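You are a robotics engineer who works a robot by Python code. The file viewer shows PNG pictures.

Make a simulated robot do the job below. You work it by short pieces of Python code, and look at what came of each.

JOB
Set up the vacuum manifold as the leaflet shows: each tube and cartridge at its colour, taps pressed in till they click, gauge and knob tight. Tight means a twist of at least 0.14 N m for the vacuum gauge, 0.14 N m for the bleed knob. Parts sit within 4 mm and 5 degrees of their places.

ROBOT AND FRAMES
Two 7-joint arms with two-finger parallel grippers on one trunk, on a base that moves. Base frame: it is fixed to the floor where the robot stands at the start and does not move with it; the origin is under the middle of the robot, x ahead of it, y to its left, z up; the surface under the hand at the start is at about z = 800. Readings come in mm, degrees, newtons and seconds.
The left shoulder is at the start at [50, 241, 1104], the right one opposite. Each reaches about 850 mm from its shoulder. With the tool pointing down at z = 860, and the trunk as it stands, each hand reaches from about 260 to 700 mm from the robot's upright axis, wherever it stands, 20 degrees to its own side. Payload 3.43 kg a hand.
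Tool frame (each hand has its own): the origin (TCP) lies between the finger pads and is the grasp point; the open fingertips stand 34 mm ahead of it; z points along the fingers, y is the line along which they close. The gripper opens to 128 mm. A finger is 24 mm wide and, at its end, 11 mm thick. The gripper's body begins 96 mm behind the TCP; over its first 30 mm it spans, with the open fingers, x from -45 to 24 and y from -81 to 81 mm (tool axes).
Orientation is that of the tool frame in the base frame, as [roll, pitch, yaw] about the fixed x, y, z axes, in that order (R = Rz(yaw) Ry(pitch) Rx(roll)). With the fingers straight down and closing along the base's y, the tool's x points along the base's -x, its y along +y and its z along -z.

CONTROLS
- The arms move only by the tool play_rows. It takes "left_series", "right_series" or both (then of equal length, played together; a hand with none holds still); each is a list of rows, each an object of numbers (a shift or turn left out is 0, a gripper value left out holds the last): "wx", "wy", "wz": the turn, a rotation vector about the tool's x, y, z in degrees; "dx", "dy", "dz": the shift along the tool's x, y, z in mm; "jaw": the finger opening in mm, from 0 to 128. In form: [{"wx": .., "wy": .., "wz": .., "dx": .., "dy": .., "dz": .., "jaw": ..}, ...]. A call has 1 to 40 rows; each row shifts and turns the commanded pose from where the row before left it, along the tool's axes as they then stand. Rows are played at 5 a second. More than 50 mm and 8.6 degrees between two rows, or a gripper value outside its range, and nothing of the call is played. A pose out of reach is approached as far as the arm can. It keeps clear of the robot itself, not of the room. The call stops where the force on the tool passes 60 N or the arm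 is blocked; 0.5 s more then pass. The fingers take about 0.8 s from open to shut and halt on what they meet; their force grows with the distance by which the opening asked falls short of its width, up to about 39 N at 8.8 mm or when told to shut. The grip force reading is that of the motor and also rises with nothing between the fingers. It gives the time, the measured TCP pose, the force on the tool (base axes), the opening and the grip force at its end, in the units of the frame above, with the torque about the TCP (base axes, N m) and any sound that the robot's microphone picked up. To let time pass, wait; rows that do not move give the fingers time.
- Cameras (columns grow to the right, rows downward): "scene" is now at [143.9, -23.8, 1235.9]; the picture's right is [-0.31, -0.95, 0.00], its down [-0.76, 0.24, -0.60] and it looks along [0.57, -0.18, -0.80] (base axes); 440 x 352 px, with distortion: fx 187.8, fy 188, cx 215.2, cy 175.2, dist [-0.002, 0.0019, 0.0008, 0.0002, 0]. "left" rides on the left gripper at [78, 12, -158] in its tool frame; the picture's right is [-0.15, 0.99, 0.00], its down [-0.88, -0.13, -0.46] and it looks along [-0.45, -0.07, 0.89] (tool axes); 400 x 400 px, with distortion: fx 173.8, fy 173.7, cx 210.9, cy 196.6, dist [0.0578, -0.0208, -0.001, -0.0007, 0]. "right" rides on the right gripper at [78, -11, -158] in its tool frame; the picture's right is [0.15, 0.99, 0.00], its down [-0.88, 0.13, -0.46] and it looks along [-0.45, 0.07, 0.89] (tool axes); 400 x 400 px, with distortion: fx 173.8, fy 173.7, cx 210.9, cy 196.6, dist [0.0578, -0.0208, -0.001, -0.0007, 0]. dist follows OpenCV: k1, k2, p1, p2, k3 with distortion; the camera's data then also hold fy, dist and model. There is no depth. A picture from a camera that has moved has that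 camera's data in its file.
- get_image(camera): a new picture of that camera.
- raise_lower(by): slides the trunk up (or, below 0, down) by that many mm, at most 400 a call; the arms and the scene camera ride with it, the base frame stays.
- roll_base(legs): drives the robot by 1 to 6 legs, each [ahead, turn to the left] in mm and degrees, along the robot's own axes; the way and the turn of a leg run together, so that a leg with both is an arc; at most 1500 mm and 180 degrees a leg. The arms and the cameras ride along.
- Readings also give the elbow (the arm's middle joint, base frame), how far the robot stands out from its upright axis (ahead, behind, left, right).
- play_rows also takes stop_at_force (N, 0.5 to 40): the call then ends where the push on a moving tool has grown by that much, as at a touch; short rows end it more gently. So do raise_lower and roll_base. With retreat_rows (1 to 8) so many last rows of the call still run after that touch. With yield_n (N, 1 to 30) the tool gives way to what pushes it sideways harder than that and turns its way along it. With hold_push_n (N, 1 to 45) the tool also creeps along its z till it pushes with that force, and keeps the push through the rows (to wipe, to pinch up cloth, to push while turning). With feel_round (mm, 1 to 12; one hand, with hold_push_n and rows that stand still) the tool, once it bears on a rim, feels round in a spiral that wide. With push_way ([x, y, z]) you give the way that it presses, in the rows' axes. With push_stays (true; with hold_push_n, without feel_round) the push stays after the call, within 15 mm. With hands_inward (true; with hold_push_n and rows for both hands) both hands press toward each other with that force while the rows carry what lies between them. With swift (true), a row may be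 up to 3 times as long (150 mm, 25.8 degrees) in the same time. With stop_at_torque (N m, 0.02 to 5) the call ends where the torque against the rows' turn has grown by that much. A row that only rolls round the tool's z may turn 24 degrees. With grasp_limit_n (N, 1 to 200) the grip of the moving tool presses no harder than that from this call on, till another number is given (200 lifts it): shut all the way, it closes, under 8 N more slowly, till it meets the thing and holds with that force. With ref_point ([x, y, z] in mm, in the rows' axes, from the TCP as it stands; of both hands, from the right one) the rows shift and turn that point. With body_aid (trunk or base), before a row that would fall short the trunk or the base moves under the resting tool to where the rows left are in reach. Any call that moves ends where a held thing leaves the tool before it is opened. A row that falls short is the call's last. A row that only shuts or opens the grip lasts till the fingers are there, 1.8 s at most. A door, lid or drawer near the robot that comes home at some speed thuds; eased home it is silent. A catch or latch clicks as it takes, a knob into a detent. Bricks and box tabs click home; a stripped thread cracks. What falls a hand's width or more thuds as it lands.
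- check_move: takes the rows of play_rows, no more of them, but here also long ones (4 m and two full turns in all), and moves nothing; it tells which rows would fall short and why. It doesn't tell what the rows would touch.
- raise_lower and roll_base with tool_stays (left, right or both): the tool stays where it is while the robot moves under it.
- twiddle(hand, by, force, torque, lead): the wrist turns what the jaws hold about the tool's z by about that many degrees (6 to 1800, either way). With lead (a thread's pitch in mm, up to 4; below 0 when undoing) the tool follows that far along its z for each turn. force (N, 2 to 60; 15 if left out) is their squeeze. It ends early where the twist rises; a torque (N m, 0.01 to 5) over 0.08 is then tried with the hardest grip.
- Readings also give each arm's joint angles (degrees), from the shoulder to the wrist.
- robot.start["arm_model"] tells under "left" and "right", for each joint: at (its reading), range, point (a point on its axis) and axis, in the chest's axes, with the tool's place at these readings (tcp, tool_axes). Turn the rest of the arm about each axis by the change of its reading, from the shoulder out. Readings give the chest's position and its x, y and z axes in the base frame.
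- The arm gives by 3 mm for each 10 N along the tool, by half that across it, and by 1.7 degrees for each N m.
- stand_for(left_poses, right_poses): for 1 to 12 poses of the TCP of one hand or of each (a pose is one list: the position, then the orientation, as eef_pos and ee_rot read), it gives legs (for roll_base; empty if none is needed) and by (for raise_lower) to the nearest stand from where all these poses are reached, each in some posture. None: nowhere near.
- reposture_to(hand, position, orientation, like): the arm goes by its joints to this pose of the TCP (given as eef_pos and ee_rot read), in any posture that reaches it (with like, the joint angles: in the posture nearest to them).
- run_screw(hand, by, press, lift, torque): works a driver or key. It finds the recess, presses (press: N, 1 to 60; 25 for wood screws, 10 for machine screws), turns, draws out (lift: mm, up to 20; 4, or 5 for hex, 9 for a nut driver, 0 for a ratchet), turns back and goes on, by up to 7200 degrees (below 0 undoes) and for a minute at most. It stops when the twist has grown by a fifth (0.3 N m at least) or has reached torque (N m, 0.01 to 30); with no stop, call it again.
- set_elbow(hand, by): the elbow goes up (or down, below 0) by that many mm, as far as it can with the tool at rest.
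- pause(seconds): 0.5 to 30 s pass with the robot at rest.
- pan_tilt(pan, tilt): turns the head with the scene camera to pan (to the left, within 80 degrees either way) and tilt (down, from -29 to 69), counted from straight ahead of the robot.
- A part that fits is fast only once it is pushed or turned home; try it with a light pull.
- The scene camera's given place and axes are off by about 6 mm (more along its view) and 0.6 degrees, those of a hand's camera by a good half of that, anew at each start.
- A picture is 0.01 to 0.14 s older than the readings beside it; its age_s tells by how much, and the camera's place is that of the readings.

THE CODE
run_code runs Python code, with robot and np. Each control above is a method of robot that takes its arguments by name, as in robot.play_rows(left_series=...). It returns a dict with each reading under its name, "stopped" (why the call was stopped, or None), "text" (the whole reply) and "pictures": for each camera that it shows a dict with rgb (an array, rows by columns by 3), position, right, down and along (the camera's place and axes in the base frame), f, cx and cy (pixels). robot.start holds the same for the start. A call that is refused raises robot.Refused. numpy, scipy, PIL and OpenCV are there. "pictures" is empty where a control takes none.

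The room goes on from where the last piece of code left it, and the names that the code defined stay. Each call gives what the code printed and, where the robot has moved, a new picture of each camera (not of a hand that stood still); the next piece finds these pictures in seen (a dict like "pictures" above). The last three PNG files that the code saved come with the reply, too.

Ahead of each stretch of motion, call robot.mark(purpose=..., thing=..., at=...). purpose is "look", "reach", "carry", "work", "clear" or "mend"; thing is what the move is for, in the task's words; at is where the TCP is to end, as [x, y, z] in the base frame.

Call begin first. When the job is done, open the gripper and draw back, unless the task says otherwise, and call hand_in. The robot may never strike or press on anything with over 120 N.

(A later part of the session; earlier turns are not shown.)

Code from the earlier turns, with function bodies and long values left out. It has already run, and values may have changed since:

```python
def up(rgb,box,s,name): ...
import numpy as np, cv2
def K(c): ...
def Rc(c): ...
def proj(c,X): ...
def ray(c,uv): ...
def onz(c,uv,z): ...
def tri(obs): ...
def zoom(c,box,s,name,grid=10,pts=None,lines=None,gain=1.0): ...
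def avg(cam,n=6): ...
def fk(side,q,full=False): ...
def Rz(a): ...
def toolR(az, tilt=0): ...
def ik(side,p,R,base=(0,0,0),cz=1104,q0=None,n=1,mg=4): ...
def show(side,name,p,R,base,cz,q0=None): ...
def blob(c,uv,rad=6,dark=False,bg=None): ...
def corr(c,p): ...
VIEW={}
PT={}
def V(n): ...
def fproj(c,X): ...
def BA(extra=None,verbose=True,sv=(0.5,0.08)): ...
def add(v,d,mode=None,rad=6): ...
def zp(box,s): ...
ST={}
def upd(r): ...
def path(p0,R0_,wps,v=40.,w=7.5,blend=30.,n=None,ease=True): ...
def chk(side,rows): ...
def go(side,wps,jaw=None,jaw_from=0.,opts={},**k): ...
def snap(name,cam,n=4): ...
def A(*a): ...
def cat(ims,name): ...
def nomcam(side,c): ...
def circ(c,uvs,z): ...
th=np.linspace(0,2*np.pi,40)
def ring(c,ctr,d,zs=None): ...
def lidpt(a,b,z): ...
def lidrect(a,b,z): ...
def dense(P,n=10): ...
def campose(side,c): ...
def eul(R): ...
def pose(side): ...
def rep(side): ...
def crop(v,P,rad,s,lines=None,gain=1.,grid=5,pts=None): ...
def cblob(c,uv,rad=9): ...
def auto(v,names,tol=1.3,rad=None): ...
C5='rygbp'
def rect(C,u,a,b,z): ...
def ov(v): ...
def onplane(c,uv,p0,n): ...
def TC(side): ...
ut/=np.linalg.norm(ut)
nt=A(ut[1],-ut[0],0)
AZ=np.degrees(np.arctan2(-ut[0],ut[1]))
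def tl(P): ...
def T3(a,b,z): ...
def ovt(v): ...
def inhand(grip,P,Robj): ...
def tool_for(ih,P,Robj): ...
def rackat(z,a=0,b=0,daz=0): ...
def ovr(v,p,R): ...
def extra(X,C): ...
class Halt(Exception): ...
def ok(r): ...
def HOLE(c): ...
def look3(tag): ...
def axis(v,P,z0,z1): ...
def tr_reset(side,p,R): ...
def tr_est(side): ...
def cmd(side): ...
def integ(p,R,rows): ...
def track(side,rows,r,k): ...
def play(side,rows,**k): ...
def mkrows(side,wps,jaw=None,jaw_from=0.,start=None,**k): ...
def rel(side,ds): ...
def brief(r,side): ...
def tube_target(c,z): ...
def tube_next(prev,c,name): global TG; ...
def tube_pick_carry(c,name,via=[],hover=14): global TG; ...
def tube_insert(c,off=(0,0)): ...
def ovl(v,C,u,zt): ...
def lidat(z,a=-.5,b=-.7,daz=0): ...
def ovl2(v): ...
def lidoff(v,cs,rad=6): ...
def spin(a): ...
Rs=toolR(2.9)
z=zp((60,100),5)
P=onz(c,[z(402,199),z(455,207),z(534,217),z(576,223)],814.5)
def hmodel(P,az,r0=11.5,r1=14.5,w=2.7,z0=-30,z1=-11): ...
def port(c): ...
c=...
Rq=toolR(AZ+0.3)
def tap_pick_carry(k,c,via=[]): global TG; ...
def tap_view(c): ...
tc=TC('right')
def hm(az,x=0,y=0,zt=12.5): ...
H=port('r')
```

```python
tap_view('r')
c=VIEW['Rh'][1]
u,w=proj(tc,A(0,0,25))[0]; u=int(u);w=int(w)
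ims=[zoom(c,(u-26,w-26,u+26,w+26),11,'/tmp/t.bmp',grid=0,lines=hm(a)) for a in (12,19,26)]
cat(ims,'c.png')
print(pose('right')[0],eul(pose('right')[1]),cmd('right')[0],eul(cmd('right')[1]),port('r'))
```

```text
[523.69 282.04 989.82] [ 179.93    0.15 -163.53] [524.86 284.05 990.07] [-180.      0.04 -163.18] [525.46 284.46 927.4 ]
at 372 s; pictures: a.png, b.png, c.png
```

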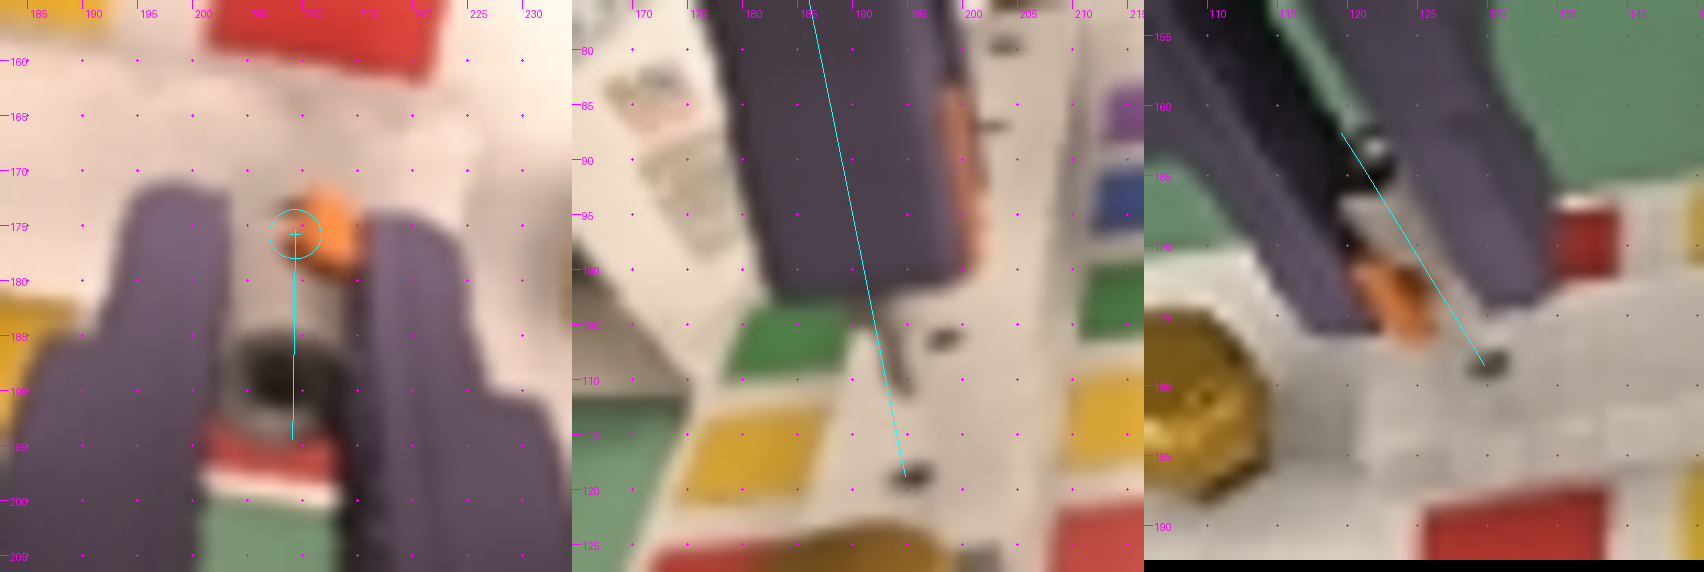

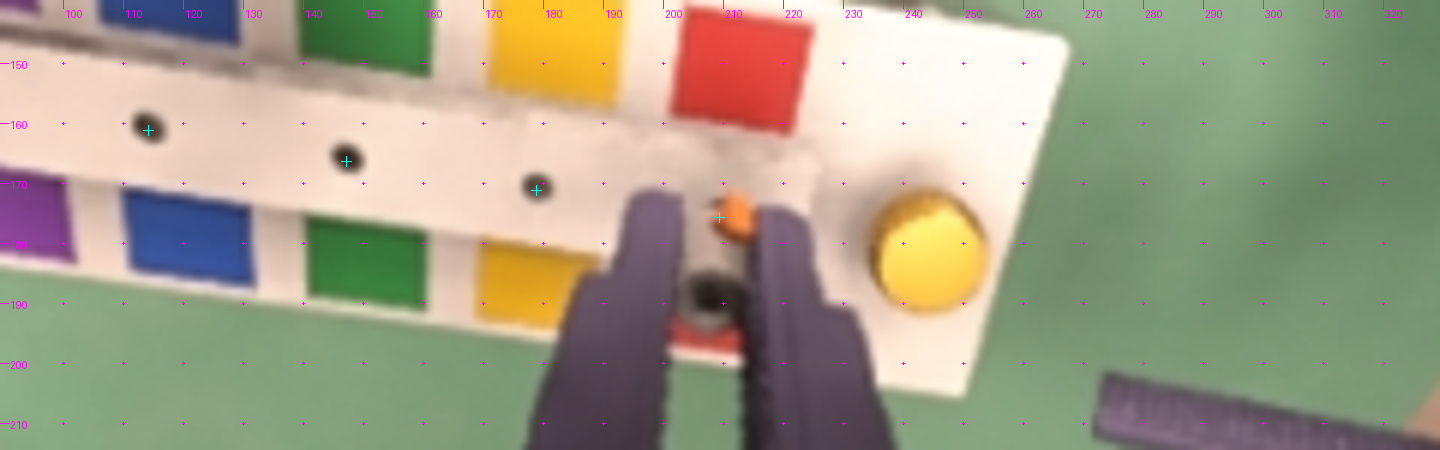

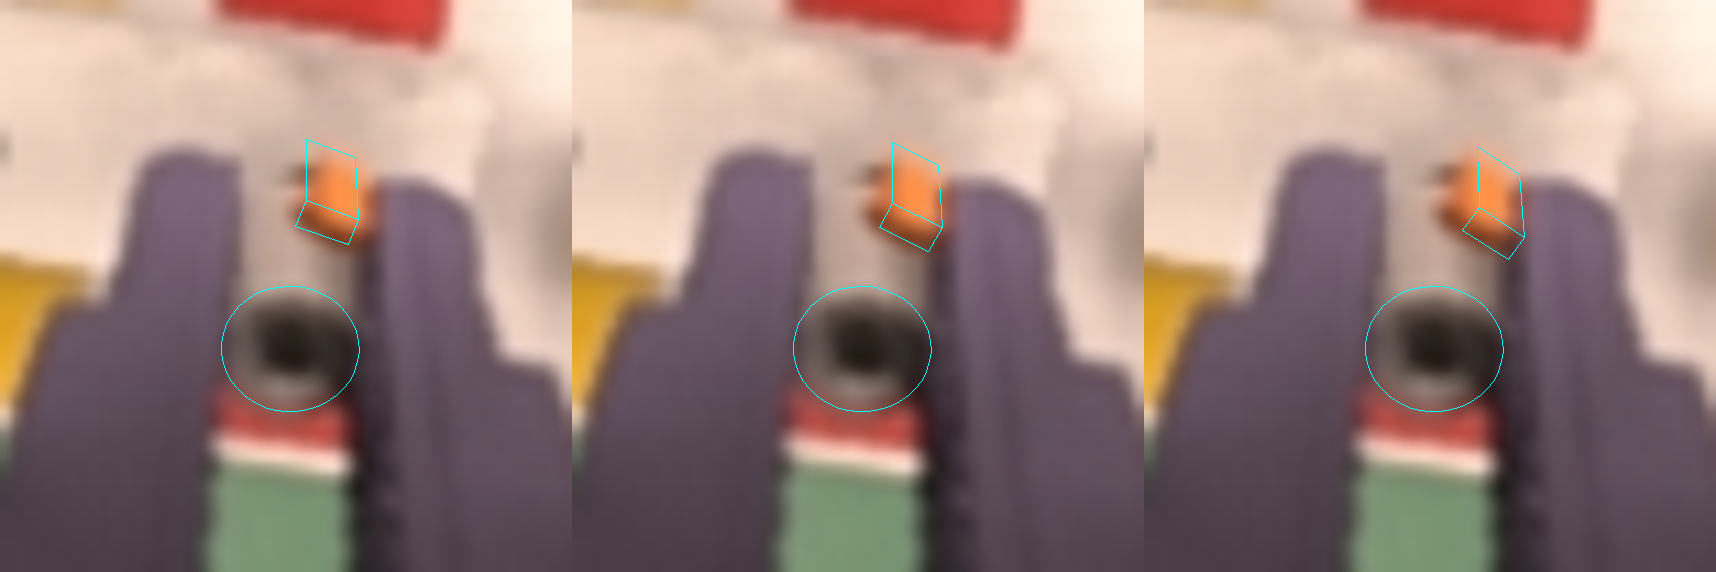

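```python
H=port('r'); pm,Rm=pose('right'); pc,Rc_=cmd('right')
R1_=toolR(AZ+17.5)
tgt=A(H[0],H[1],984.5)
rows=mkrows('right',[(tgt+[.3,.3,0],R1_)],n=4)
print(chk('right',rows+[dict(dz=14)]))
robot.mark(purpose='carry',thing='tap',at=tgt.round().tolist())
ok(play('right',rows)); tap_view('r')
```

```text
every row is in reach
t 373.5 right F [-0.9, -0.7, -0.8] M [0.0, 0.04, 0.0] w 12.8 g 39.0 q [ 96.  -2. -85.  76.  94. -96.  66.]
   pose [525.64 283.19 985.02] [ 179.86    0.07 -146.19] | minus cmd [-0.13 -1.32  0.31] [ 0.14  0.03 -0.17]
at 374 s; pictures: scene, right, a.png, b.png
```

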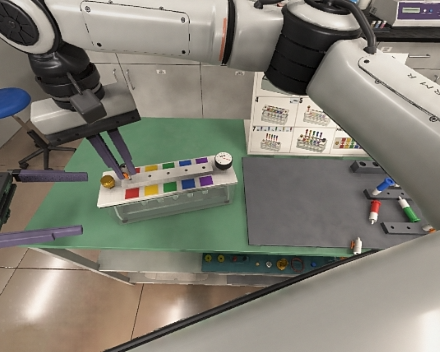

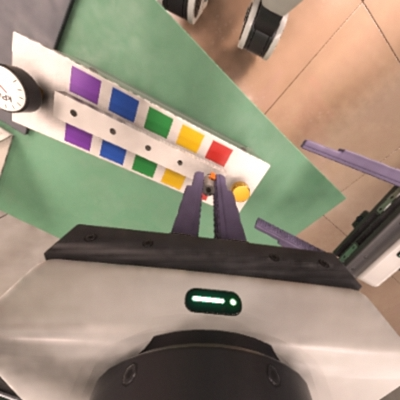

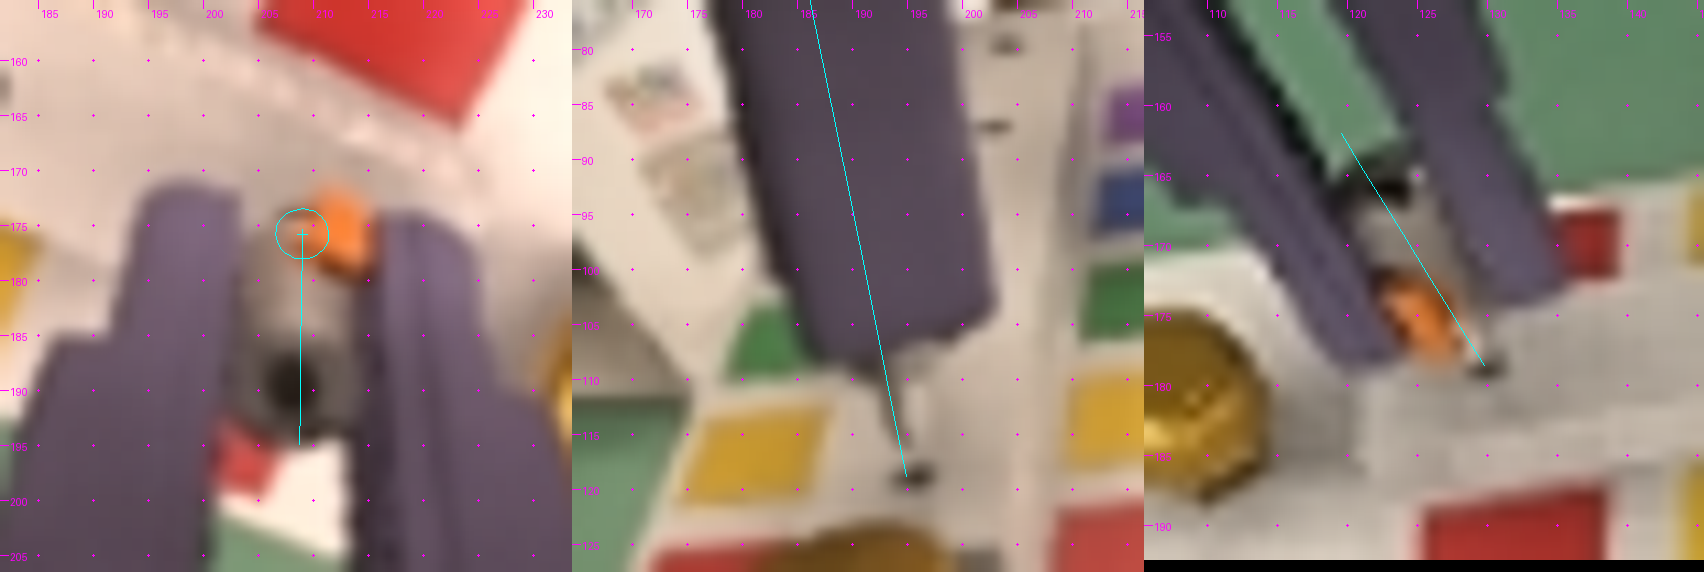

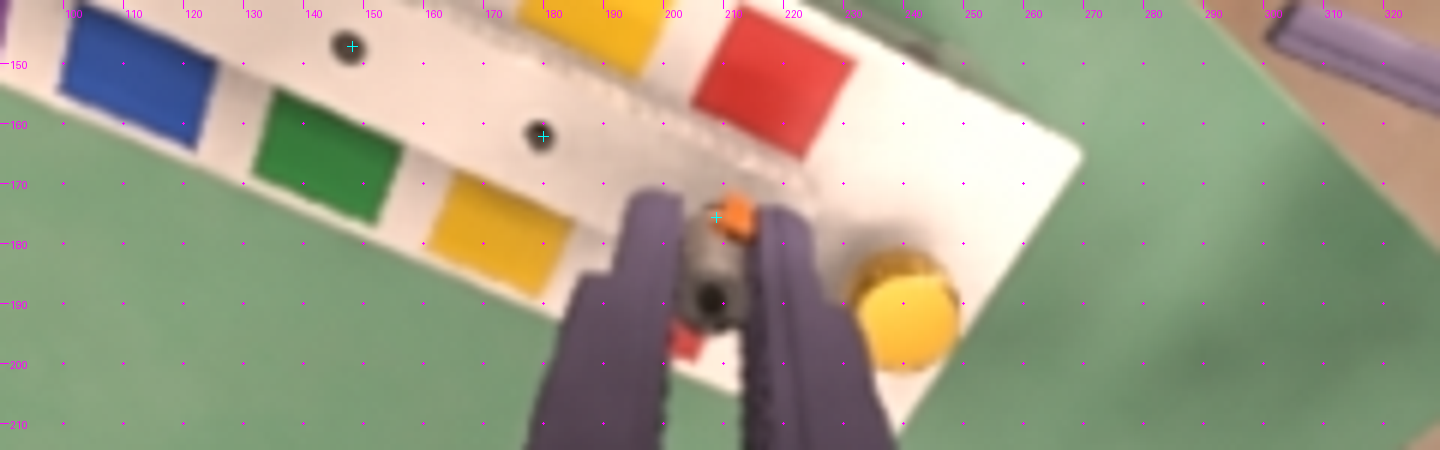

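```python
H=port('r')
robot.mark(purpose='work',thing='tap',at=[round(H[0]),round(H[1]),972])
r=play('right',[dict(dz=2)]*8,stop_at_force=6); print(r['text'][-600:]); tap_view('r')
```

```text
t 375.9 right F [0.2, 0.9, 0.7] M [-0.01, 0.05, -0.05] w 12.8 g 39.3 q [ 94.  -2. -86.  76.  93. -95.  66.]
    heard: snap
    stopped in row 8 (right hand): the force on the tool changed by as much as was asked; the commanded pose now lies on the row's line, as far along as the tool got
   pose [526.42 284.96 970.37] [ 179.93   -0.03 -146.38] | minus cmd [0. 0. 0.] [ 0.02  0.06 -0.35]
, -1.7, -85.7, 75.7, 93.3, -95.0, 66.3]
right_elbow: [556.6, -16.2, 1181.1]
right joints allow a turn about the tool's z of: [110.0, -230.0]
trunk travel left (down, up): [-326.0, 76.0]
robot x, y, heading: [147.8, 50.4, 22.0]
stands out: [513.0, 280.0, 586.0, 293.0]
chest position: [144.7, 48.1, 1153.1]
chest axes: [[0.9266, 0.376, 0.0], [-0.376, 0.9266, 0.0], [0.0, 0.0, 1.0]]
head pan, tilt: [-17.8, 53.0]
heard: snap
stops so far: 1
stopped in row 8 (right hand): the force on the tool changed by as much as was asked; the commanded pose now lies on the row's line, as far along as the tool got
at 376 s; pictures: scene, right, a.png, b.png
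```

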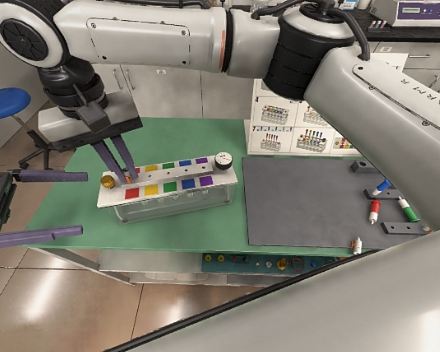

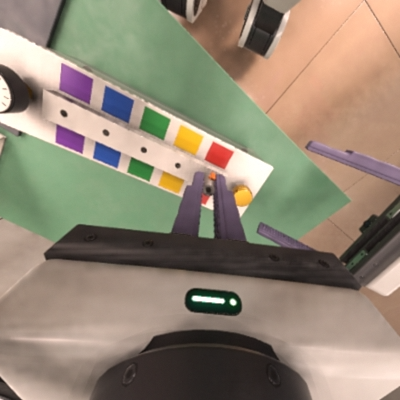

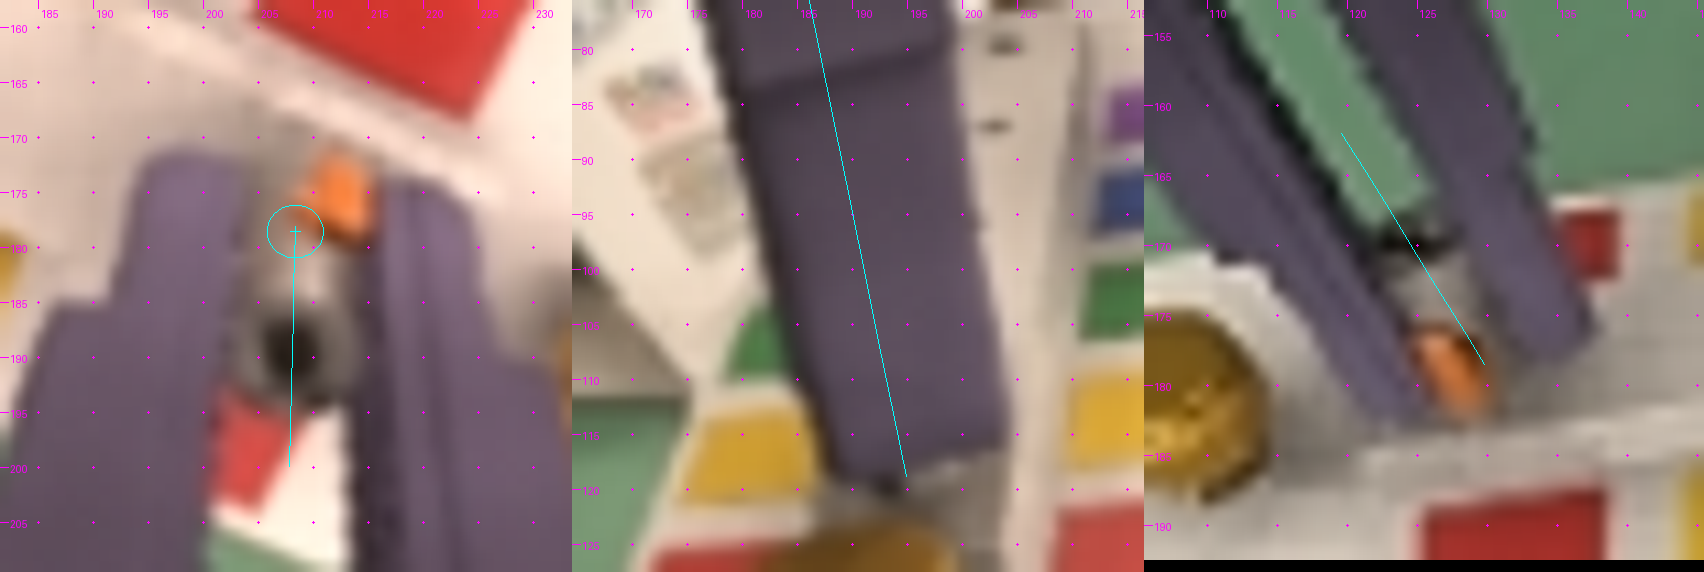

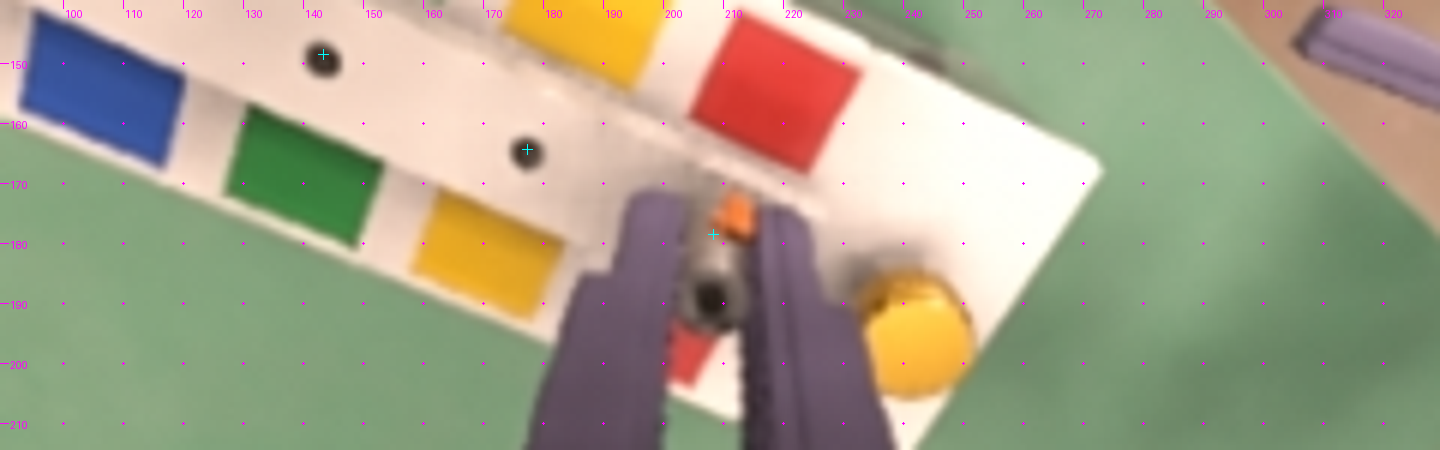

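```python
r=play('right',[dict(dz=-1.3),dict(),dict(),dict()]); print([l for l in r['text'].split('\n') if 'mean' in l]); print([k for k in r.keys()])
```

```text
t 376.7 right F [-0.8, -0.2, -4.3] M [-0.03, 0.03, -0.13] w 12.8 g 39.3 q [ 94.  -2. -86.  76.  93. -95.  66.]
    right_mean force: [-0.6, 0.12, -2.48]
   pose [526.99 285.51 970.63] [ 179.92   -0.14 -146.1 ] | minus cmd [ 0.58  0.54 -1.04] [-0.04  0.16 -0.07]
['left_mean force: [0.0, -0.1, -0.16]', 'right_mean force: [-0.6, 0.12, -2.48]']
['stopped', 'text', 'time', 'left_eef_pos', 'left_ee_rot', 'left_force', 'left_mean force', 'left_moment', 'left_width', 'left_gripper_force', 'left_joint angles', 'left_elbow', 'right_eef_pos', 'right_ee_rot', 'right_force', 'right_mean force', 'right_moment', 'right_width', 'right_gripper_force', 'right_joint angles', 'right_elbow', "right joints allow a turn about the tool's z of", 'trunk travel left (down, up)', 'robot x, y, heading', 'stands out', 'chest position', 'chest axes', 'head pan, tilt', 'stops so far', 'pictures']
at 377 s; pictures: scene
```

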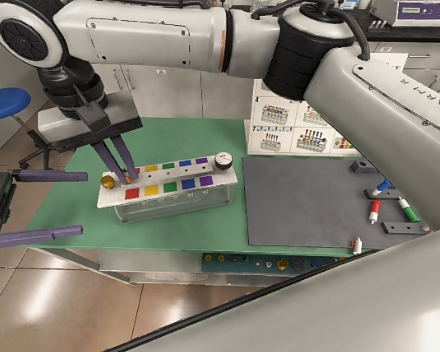

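```python
H=port('r'); p,R=cmd('right')
robot.mark(purpose='clear',thing='tap',at=[round(H[0]),round(H[1]),1005])
rows=[dict(dz=1.0,jaw=27)]+[dict()]+[dict(dz=-6),dict(dz=-12),dict(dz=-12),dict(dz=-6)]
ok(play('right',rows)); look3('57')
PT['tap_r']=A(H[0],H[1],958)
def hmw(v,P,az):
    e=A(-np.cos(np.radians(az)),-np.sin(np.radians(az)),0); f=A(-e[1],e[0],0)
    Ls=[A(*[P+e*r+f*s*2.9-[0,0,zz] for r,s,zz in L]) for L in ([(9.3,1,9.5),(12.3,1,9.5),(12.3,-1,9.5),(9.3,-1,9.5),(9.3,1,9.5)],[(12.3,1,9.5),(12.3,1,29),(12.3,-1,29),(12.3,-1,9.5)])]
    return [proj(V(v),L) for L in Ls]+[ring(V(v),P,14)]
def tapchk(tag,c,az=None,name='a.png'):
    H=port(c); P=A(H[0],H[1],959); az=AZ if az is None else az
    cat([crop(v+tag,P-[0,0,12],rad,s,lines=hmw(v+tag,P,az)) for v,rad,s in (('R',20,14),('L',26,11),('S',16,17))],name)
tapchk('57','r')
```

```text
t 378.3 right F [0.4, -0.5, 0.6] M [0.03, 0.02, -0.01] w 27.1 g 0.0 q [ 98.  -2. -83.  74.  95. -99.  65.]
   pose [ 527.31  284.18 1008.13] [ 179.94   -0.14 -146.19] | minus cmd [ 0.44 -0.39  0.73] [-0.05  0.13 -0.16]
at 378 s; pictures: scene, right, a.png
```

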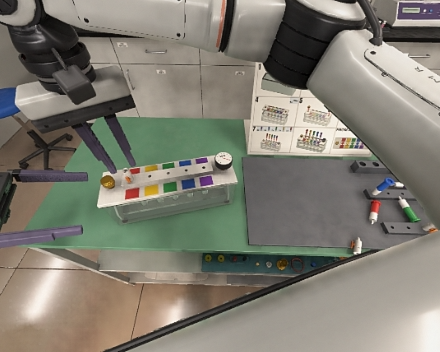

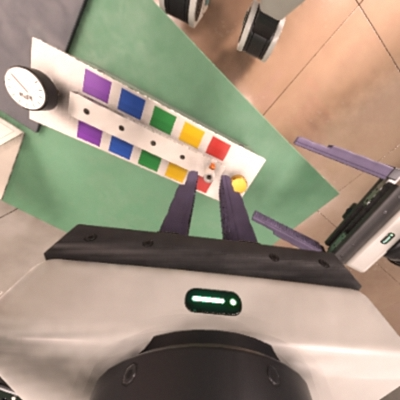

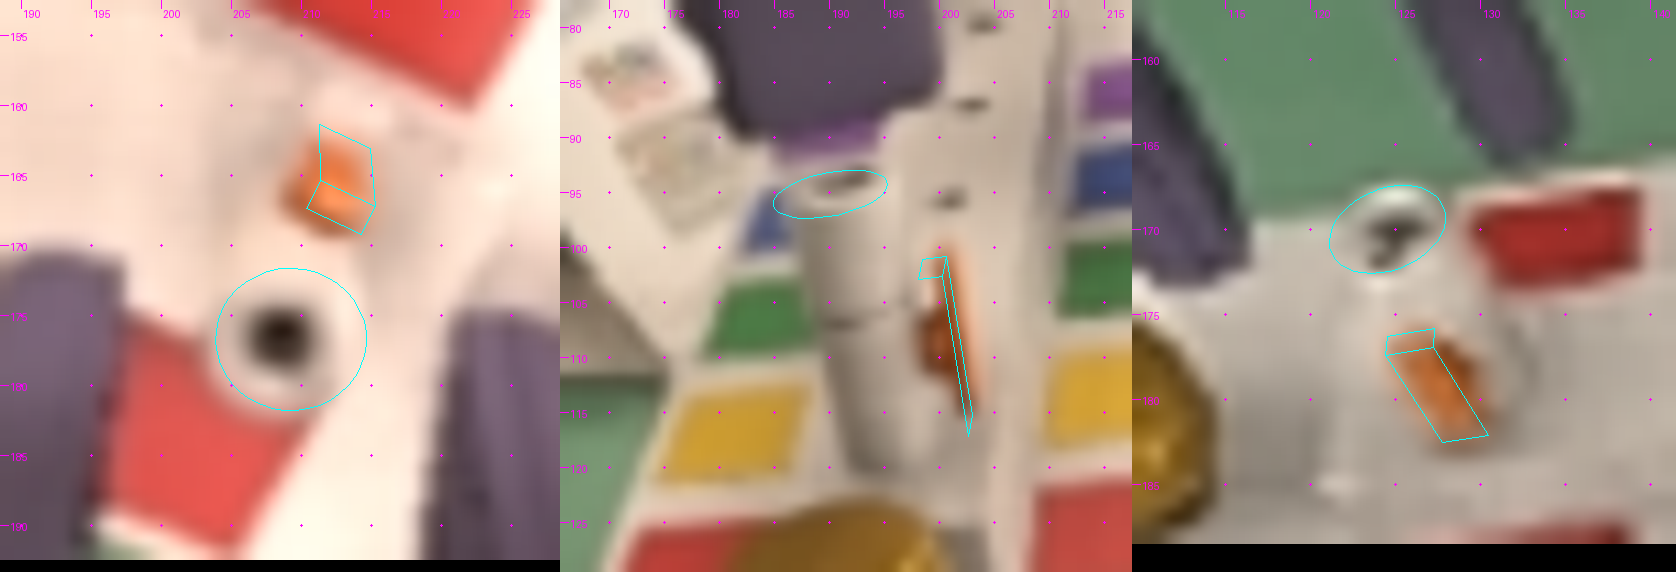

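```python
def tap_pick_carry(k,c,via=[]):
    global TG
    P=PT[k]+[.3,0,0]; g=A(P[0],P[1],862)
    robot.mark(purpose='reach',thing='tap',at=g.round().tolist())
    rows=mkrows('right',via+[(A(P[0],P[1],930),Rs),(A(P[0],P[1],893),Rs)],jaw=27,blend=40,v=40); print(chk('right',rows))
    ok(play('right',rows)); snap('Rp','right'); c_=V('Rp')
    uv=blob(VIEW['Rp'][1],proj(c_,PT[k]+[0,0,.5])[0],5,dark=True); P2=onz(c_,uv,850); print('tap seen at',P2,'was',P)
    pm,Rm=pose('right'); pc,Rc_=cmd('right')
    crop('Rp',P,24,12,lines=[ring(c_,P,14)]).save('c.png')
    if np.linalg.norm((P2-P)[:2])>3: raise Halt('moved')
    g=A(*(P+(P2-P)*.5)[:2],862)
    ok(play('right',mkrows('right',[(g,Rs)],v=16)))
    ok(play('right',[dict(jaw=0)],grasp_limit_n=200)); TG=pose('right'); snap('Rg','right')
    if not 12<ST['right_width']<17: raise Halt('width')
    H=port(c); robot.mark(purpose='carry',thing='tap',at=[round(H[0]),round(H[1]),972])
    p,R=cmd('right')
    ok(play('right',[dict(dz=-3),dict(dz=-6),dict(dz=-9)],stop_at_force=12))
    rows=mkrows('right',[((530,-380,950),R),((585,-30,1025),Rq),(A(H[0],H[1],1025),Rq),(A(H[0],H[1],992),Rq)],v=30,blend=30)
    ok(play('right',rows)); tap_view(c)
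    c_=VIEW['Rh'][1]; u,w=proj(tc,A(0,0,25))[0]; u=int(u);w=int(w)
    cat([zoom(c_,(u-20,w-20,u+20,w+20),11,'/tmp/t.bmp',grid=0,lines=hm(a)) for a in (-17,0,9,17)],'c.png')
tap_pick_carry('t2','y',via=[((575,-40,1010),toolR(15))])
```

```text
every row is in reach
t 383.1 right F [0.9, 0.0, -0.5] M [-0.04, 0.0, 0.01] w 27.1 g 0.0 q [ 91. 130. -95. 115.  88. -86.   4.]
   pose [ 507.27 -439.41  891.08] [-179.81   -0.06 -177.11] | minus cmd [-1.08  0.06 -1.04] [-0.22  0.05  0.03]
tap seen at [ 509.03 -440.26  850.  ] was [ 509.36 -439.55  849.42]
t 384.3 right F [-1.1, 0.0, 0.3] M [-0.06, 0.0, 0.0] w 27.1 g 0.1 q [  90.  129. -100.  114.   85.  -81.    5.]
   pose [ 508.09 -439.39  861.98] [-179.85    0.01 -177.17] | minus cmd [-0.74  0.38 -0.02] [-0.15 -0.02 -0.06]
t 385.0 right F [-0.9, -0.1, -0.7] M [0.01, -0.02, 0.02] w 13.0 g 38.9 q [  90.  129. -101.  114.   85.  -81.    5.]
    right_mean force: [-0.01, 0.09, 0.14]
   pose [ 508.19 -439.4   861.88] [-179.84    0.01 -177.18] | minus cmd [-0.47  0.3  -0.11] [-0.15 -0.02 -0.05]
t 386.2 right F [0.3, 0.1, -0.5] M [0.01, -0.02, -0.01] w 13.0 g 39.2 q [ 90. 129. -97. 115.  87. -84.   5.]
   pose [ 507.18 -440.22  879.72] [-179.75   -0.02 -177.06] | minus cmd [-1.2  -0.43 -0.24] [-0.25  0.01  0.07]
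t 392.2 right F [0.0, 0.4, -0.3] M [-0.01, -0.01, 0.0] w 13.0 g 38.6 q [ 96.   6. -84.  85.  95. -97.  85.]
   pose [536.2  242.02 991.8 ] [ 179.96    0.14 -163.4 ] | minus cmd [-0.66 -2.01 -0.19] [ 0.08 -0.11 -0.19]
at 392 s; pictures: scene, right, a.png, b.png, c.png
```

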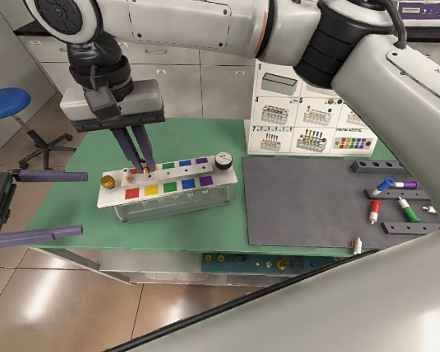

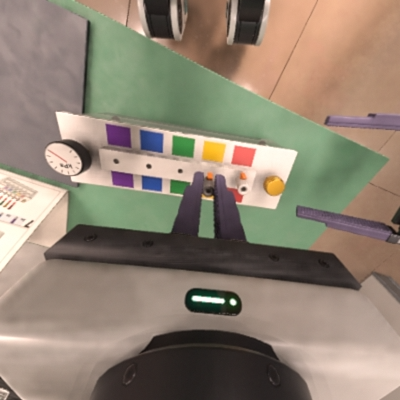

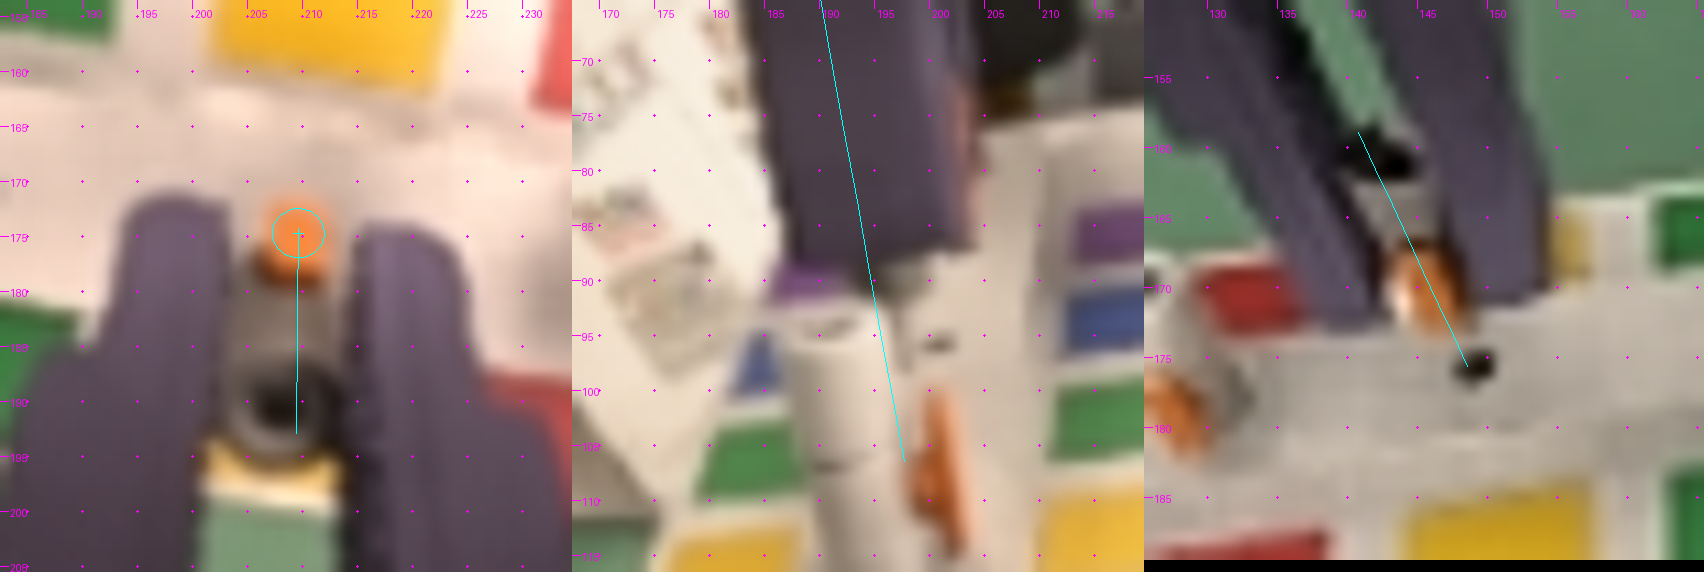

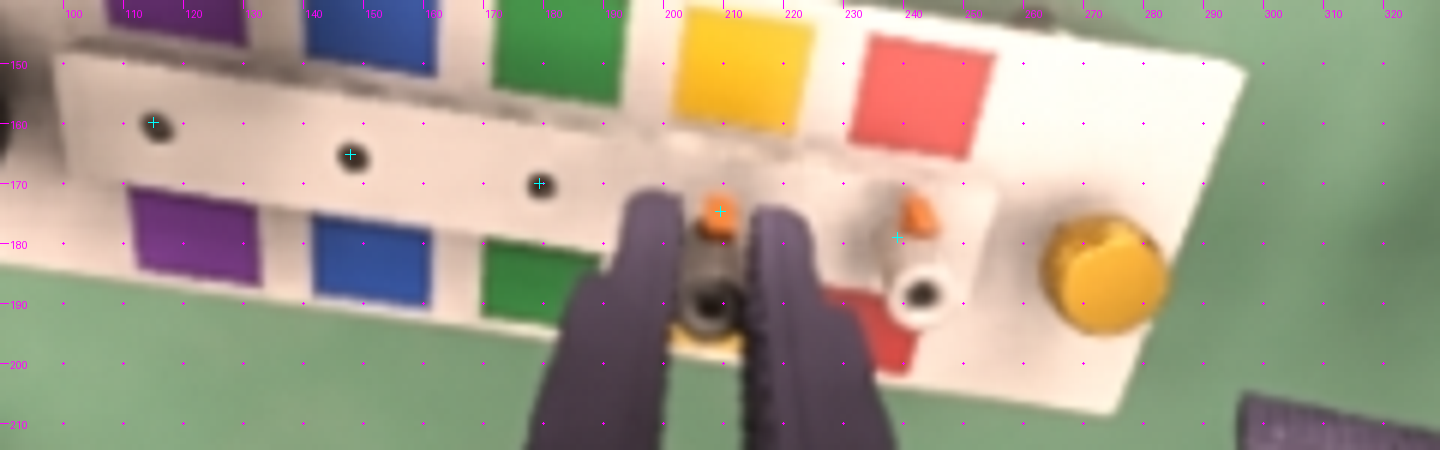

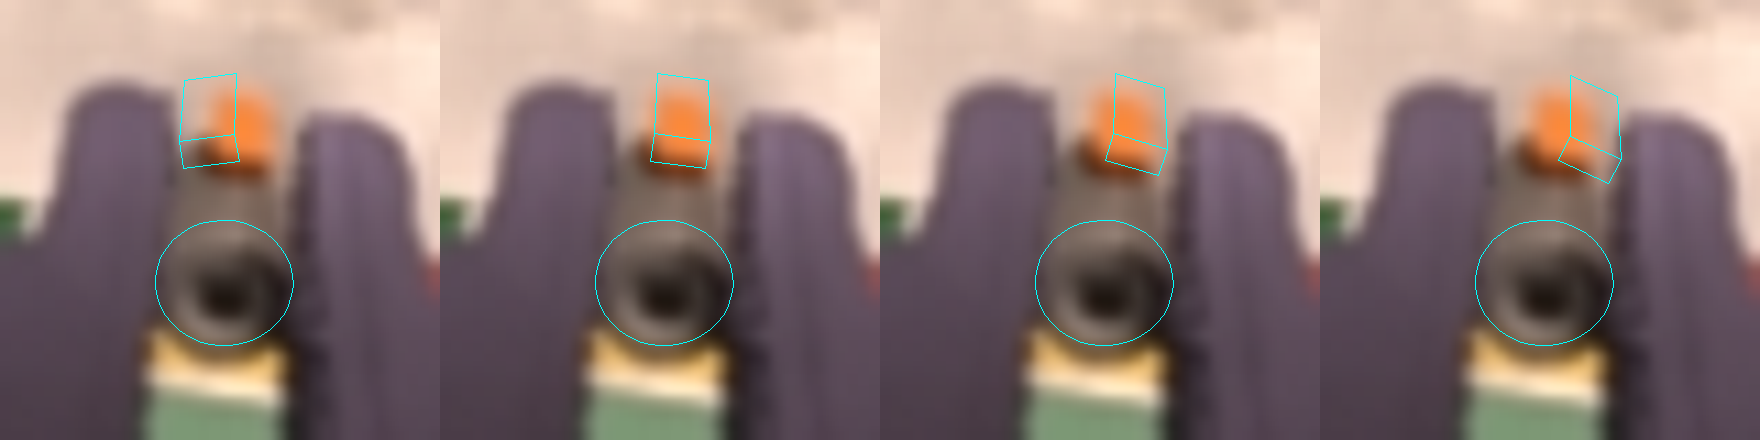

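```python
def holes_off(v,free):
    c=V(v); d=[]
    for x in free:
        uv=blob(VIEW[v][1],proj(c,port(x))[0],5,dark=True); d.append(onz(c,uv,927.4)-port(x))
    return np.array(d)
def tap_inhand(v,zt=12.0):
    uv=blob(VIEW[v][1],proj(tc,A(0,0,zt))[0]+[0,.5],4,dark=True); return onplane(tc,uv,[0,0,zt],[0,0,1]),uv
def tap_err(c,free,xy):
    d=holes_off('Rh',free); p,R=pose('right'); tip=p+R@A(xy[0],xy[1],55)
    e=port(c)+d[:2].mean(0)-tip; print('holes',d[:,:2].round(1).tolist(),'port - tip',e,'u,n',(e@ut).round(2),(e@nt).round(2)); return e
print(tap_inhand('Rh'),tap_inhand('Rg'))
e=tap_err('y','gbp',(-1.1,0))
pc,Rc_=cmd('right'); tgt=A(pc[0]+e[0]-.3,pc[1]+e[1]-1.1,984.5)
ok(play('right',mkrows('right',[(tgt,toolR(AZ+1.3))],n=3))); tap_view('y'); e=tap_err('y','gbp',(-1.1,0))
```

```text
(array([-1.56,  3.59, 12.  ]), array([210.85, 191.2 ])) (array([-1.67,  0.11, 12.  ]), array([207.75, 190.87]))
holes [[0.4, 0.6], [0.7, 0.8], [0.8, 0.9]] port - tip [ 0.19  2.67 -9.4 ] u,n 2.5 0.94
t 393.1 right F [0.1, 0.3, 0.4] M [-0.01, -0.02, 0.03] w 13.0 g 39.0 q [ 95.   6. -84.  85.  94. -97.  84.]
   pose [536.58 244.59 985.07] [-179.97    0.13 -162.47] | minus cmd [-0.19 -0.87  0.42] [ 0.   -0.12 -0.25]
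holes [[1.0, 0.1], [1.2, -0.0], [1.5, 0.0]] port - tip [ 0.34 -0.51 -2.67] u,n -0.59 0.19
at 393 s; pictures: scene, right, a.png, b.png
```

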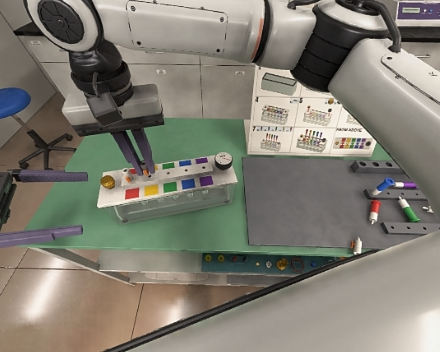

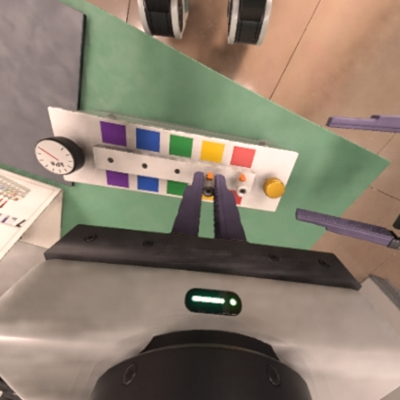

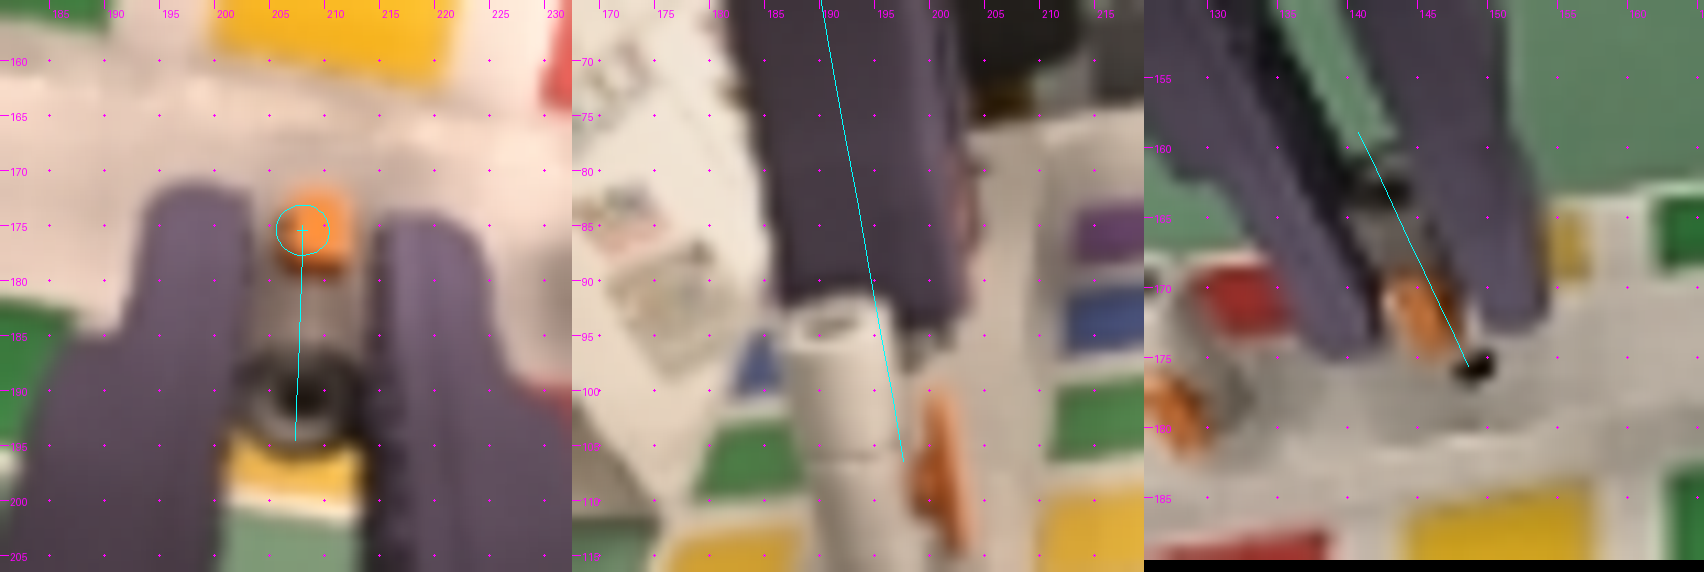

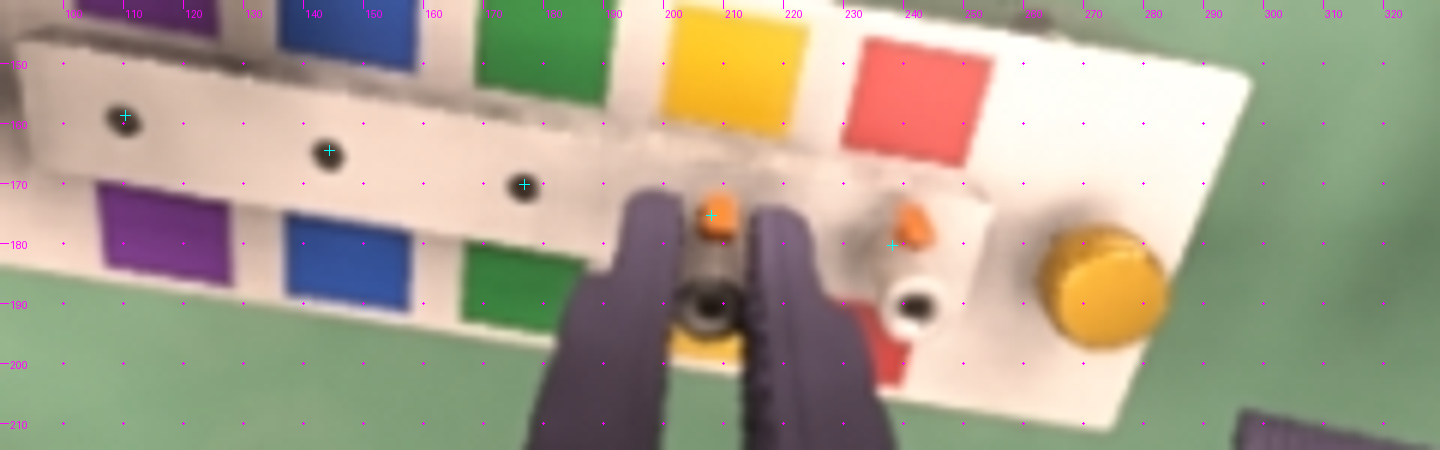

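```python
def tap_press(c,corr_=(0,0,0),n=8):
    H=port(c); robot.mark(purpose='work',thing='tap',at=[round(H[0]),round(H[1]),970])
    rows=rel('right',[A(corr_[0],corr_[1],-1.5)])+[dict(dz=2)]*n
    r=play('right',rows,stop_at_force=6); z=pose('right')[0][2]
    if 'heard' not in r['text'] or z>973.5: raise Halt('no snap')
    r=play('right',[dict(dz=-1.3),dict(),dict(),dict()])
    return r
r=tap_press('y',A(.3,-.8,0))
```

```text
t 395.5 right F [0.7, 1.1, 0.1] M [-0.09, 0.02, 0.0] w 13.0 g 39.2 q [ 95.   6. -86.  85.  94. -95.  84.]
    heard: snap
    stopped in row 9 (right hand): the force on the tool changed by as much as was asked; the commanded pose now lies on the row's line, as far along as the tool got
   pose [535.83 244.13 970.71] [-179.91    0.1  -162.44] | minus cmd [0. 0. 0.] [-0.07 -0.1  -0.2 ]
t 396.4 right F [0.7, -0.6, -4.8] M [-0.03, 0.02, 0.0] w 13.0 g 38.7 q [ 95.   6. -86.  85.  94. -95.  84.]
    right_mean force: [-0.12, 0.25, -4.57]
   pose [535.92 244.03 970.97] [-179.92    0.06 -162.44] | minus cmd [ 0.1  -0.1  -1.05] [-0.07 -0.06 -0.21]
at 396 s; pictures: scene, right
```

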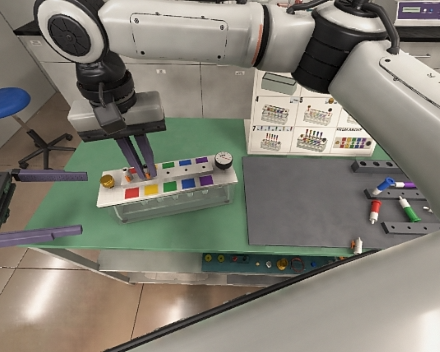

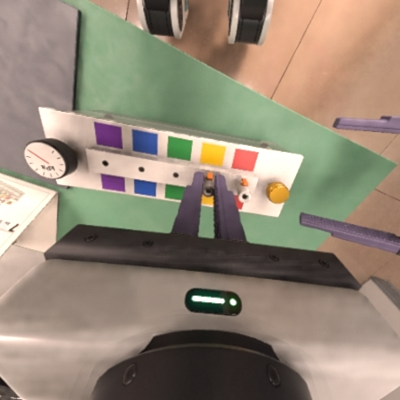

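```python
VIEW['R58']=VIEW['Rp']; VIEW['R58g']=VIEW['Rg']
def tap_leave(c,tag):
    H=port(c); robot.mark(purpose='clear',thing='tap',at=[round(H[0]),round(H[1]),1005])
    ok(play('right',[dict(dz=1.0,jaw=27)]+[dict()]+[dict(dz=-6),dict(dz=-12),dict(dz=-12),dict(dz=-6)])); look3(tag)
tap_leave('y','59')
tap_pick_carry('t4','g',via=[((575,-40,1010),toolR(12))])
VIEW['R60']=VIEW['Rp']; VIEW['R60g']=VIEW['Rg']
print(tap_inhand('Rg'))
```

```text
t 398.0 right F [0.5, 0.6, 0.1] M [0.02, 0.01, 0.0] w 27.2 g 0.0 q [ 98.   6. -83.  83.  97. -99.  83.]
   pose [ 536.75  244.91 1008.13] [ 179.99    0.02 -162.47] | minus cmd [0.47 0.39 0.56] [ 0.01  0.01 -0.23]
every row is in reach
t 403.0 right F [0.1, -1.0, -0.1] M [-0.03, 0.0, 0.01] w 27.2 g 0.0 q [ 92. 127. -95.  98.  88. -87. -10.]
   pose [ 516.35 -519.54  891.98] [-179.88   -0.14 -177.13] | minus cmd [ 1.72 -0.1  -0.49] [-0.14  0.13 -0.05]
tap seen at [ 512.09 -520.3   850.  ] was [ 513.43 -519.42  849.5 ]
t 404.3 right F [0.7, 0.3, 0.9] M [-0.02, 0.0, -0.05] w 27.2 g 0.1 q [  94.  127. -101.   97.   86.  -83.  -11.]
   pose [ 512.2  -520.38  863.11] [-179.9    -0.12 -177.12] | minus cmd [-0.2  -0.39  0.8 ] [-0.1   0.11  0.01]
t 405.0 right F [0.2, 0.3, -1.1] M [-0.01, -0.03, -0.05] w 13.4 g 39.4 q [  94.  127. -101.   97.   86.  -83.  -11.]
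    right_mean force: [-0.04, -0.12, -0.27]
   pose [ 512.21 -520.4   863.12] [-179.9    -0.12 -177.12] | minus cmd [-0.16 -0.32  0.59] [-0.1   0.09  0.  ]
t 406.3 right F [0.4, 0.0, 0.8] M [0.02, 0.01, 0.01] w 13.4 g 38.8 q [ 93. 128. -97.  98.  88. -85. -11.]
   pose [ 513.64 -522.12  882.34] [-179.89   -0.03 -177.06] | minus cmd [ 1.   -1.69  1.44] [-0.08 -0.    0.06]
t 412.5 right F [0.4, 0.3, 0.6] M [-0.01, 0.02, -0.01] w 13.0 g 38.9 q [ 96.  13. -85.  92.  96. -97.  84.]
   pose [545.97 205.89 988.18] [ 179.94    0.05 -163.1 ] | minus cmd [-1.96  1.32 -3.02] [ 0.11 -0.03  0.08]
(array([ 2.17,  0.15, 12.  ]), array([208.28, 187.77]))
at 412 s; pictures: scene, right, a.png, b.png, c.png
```

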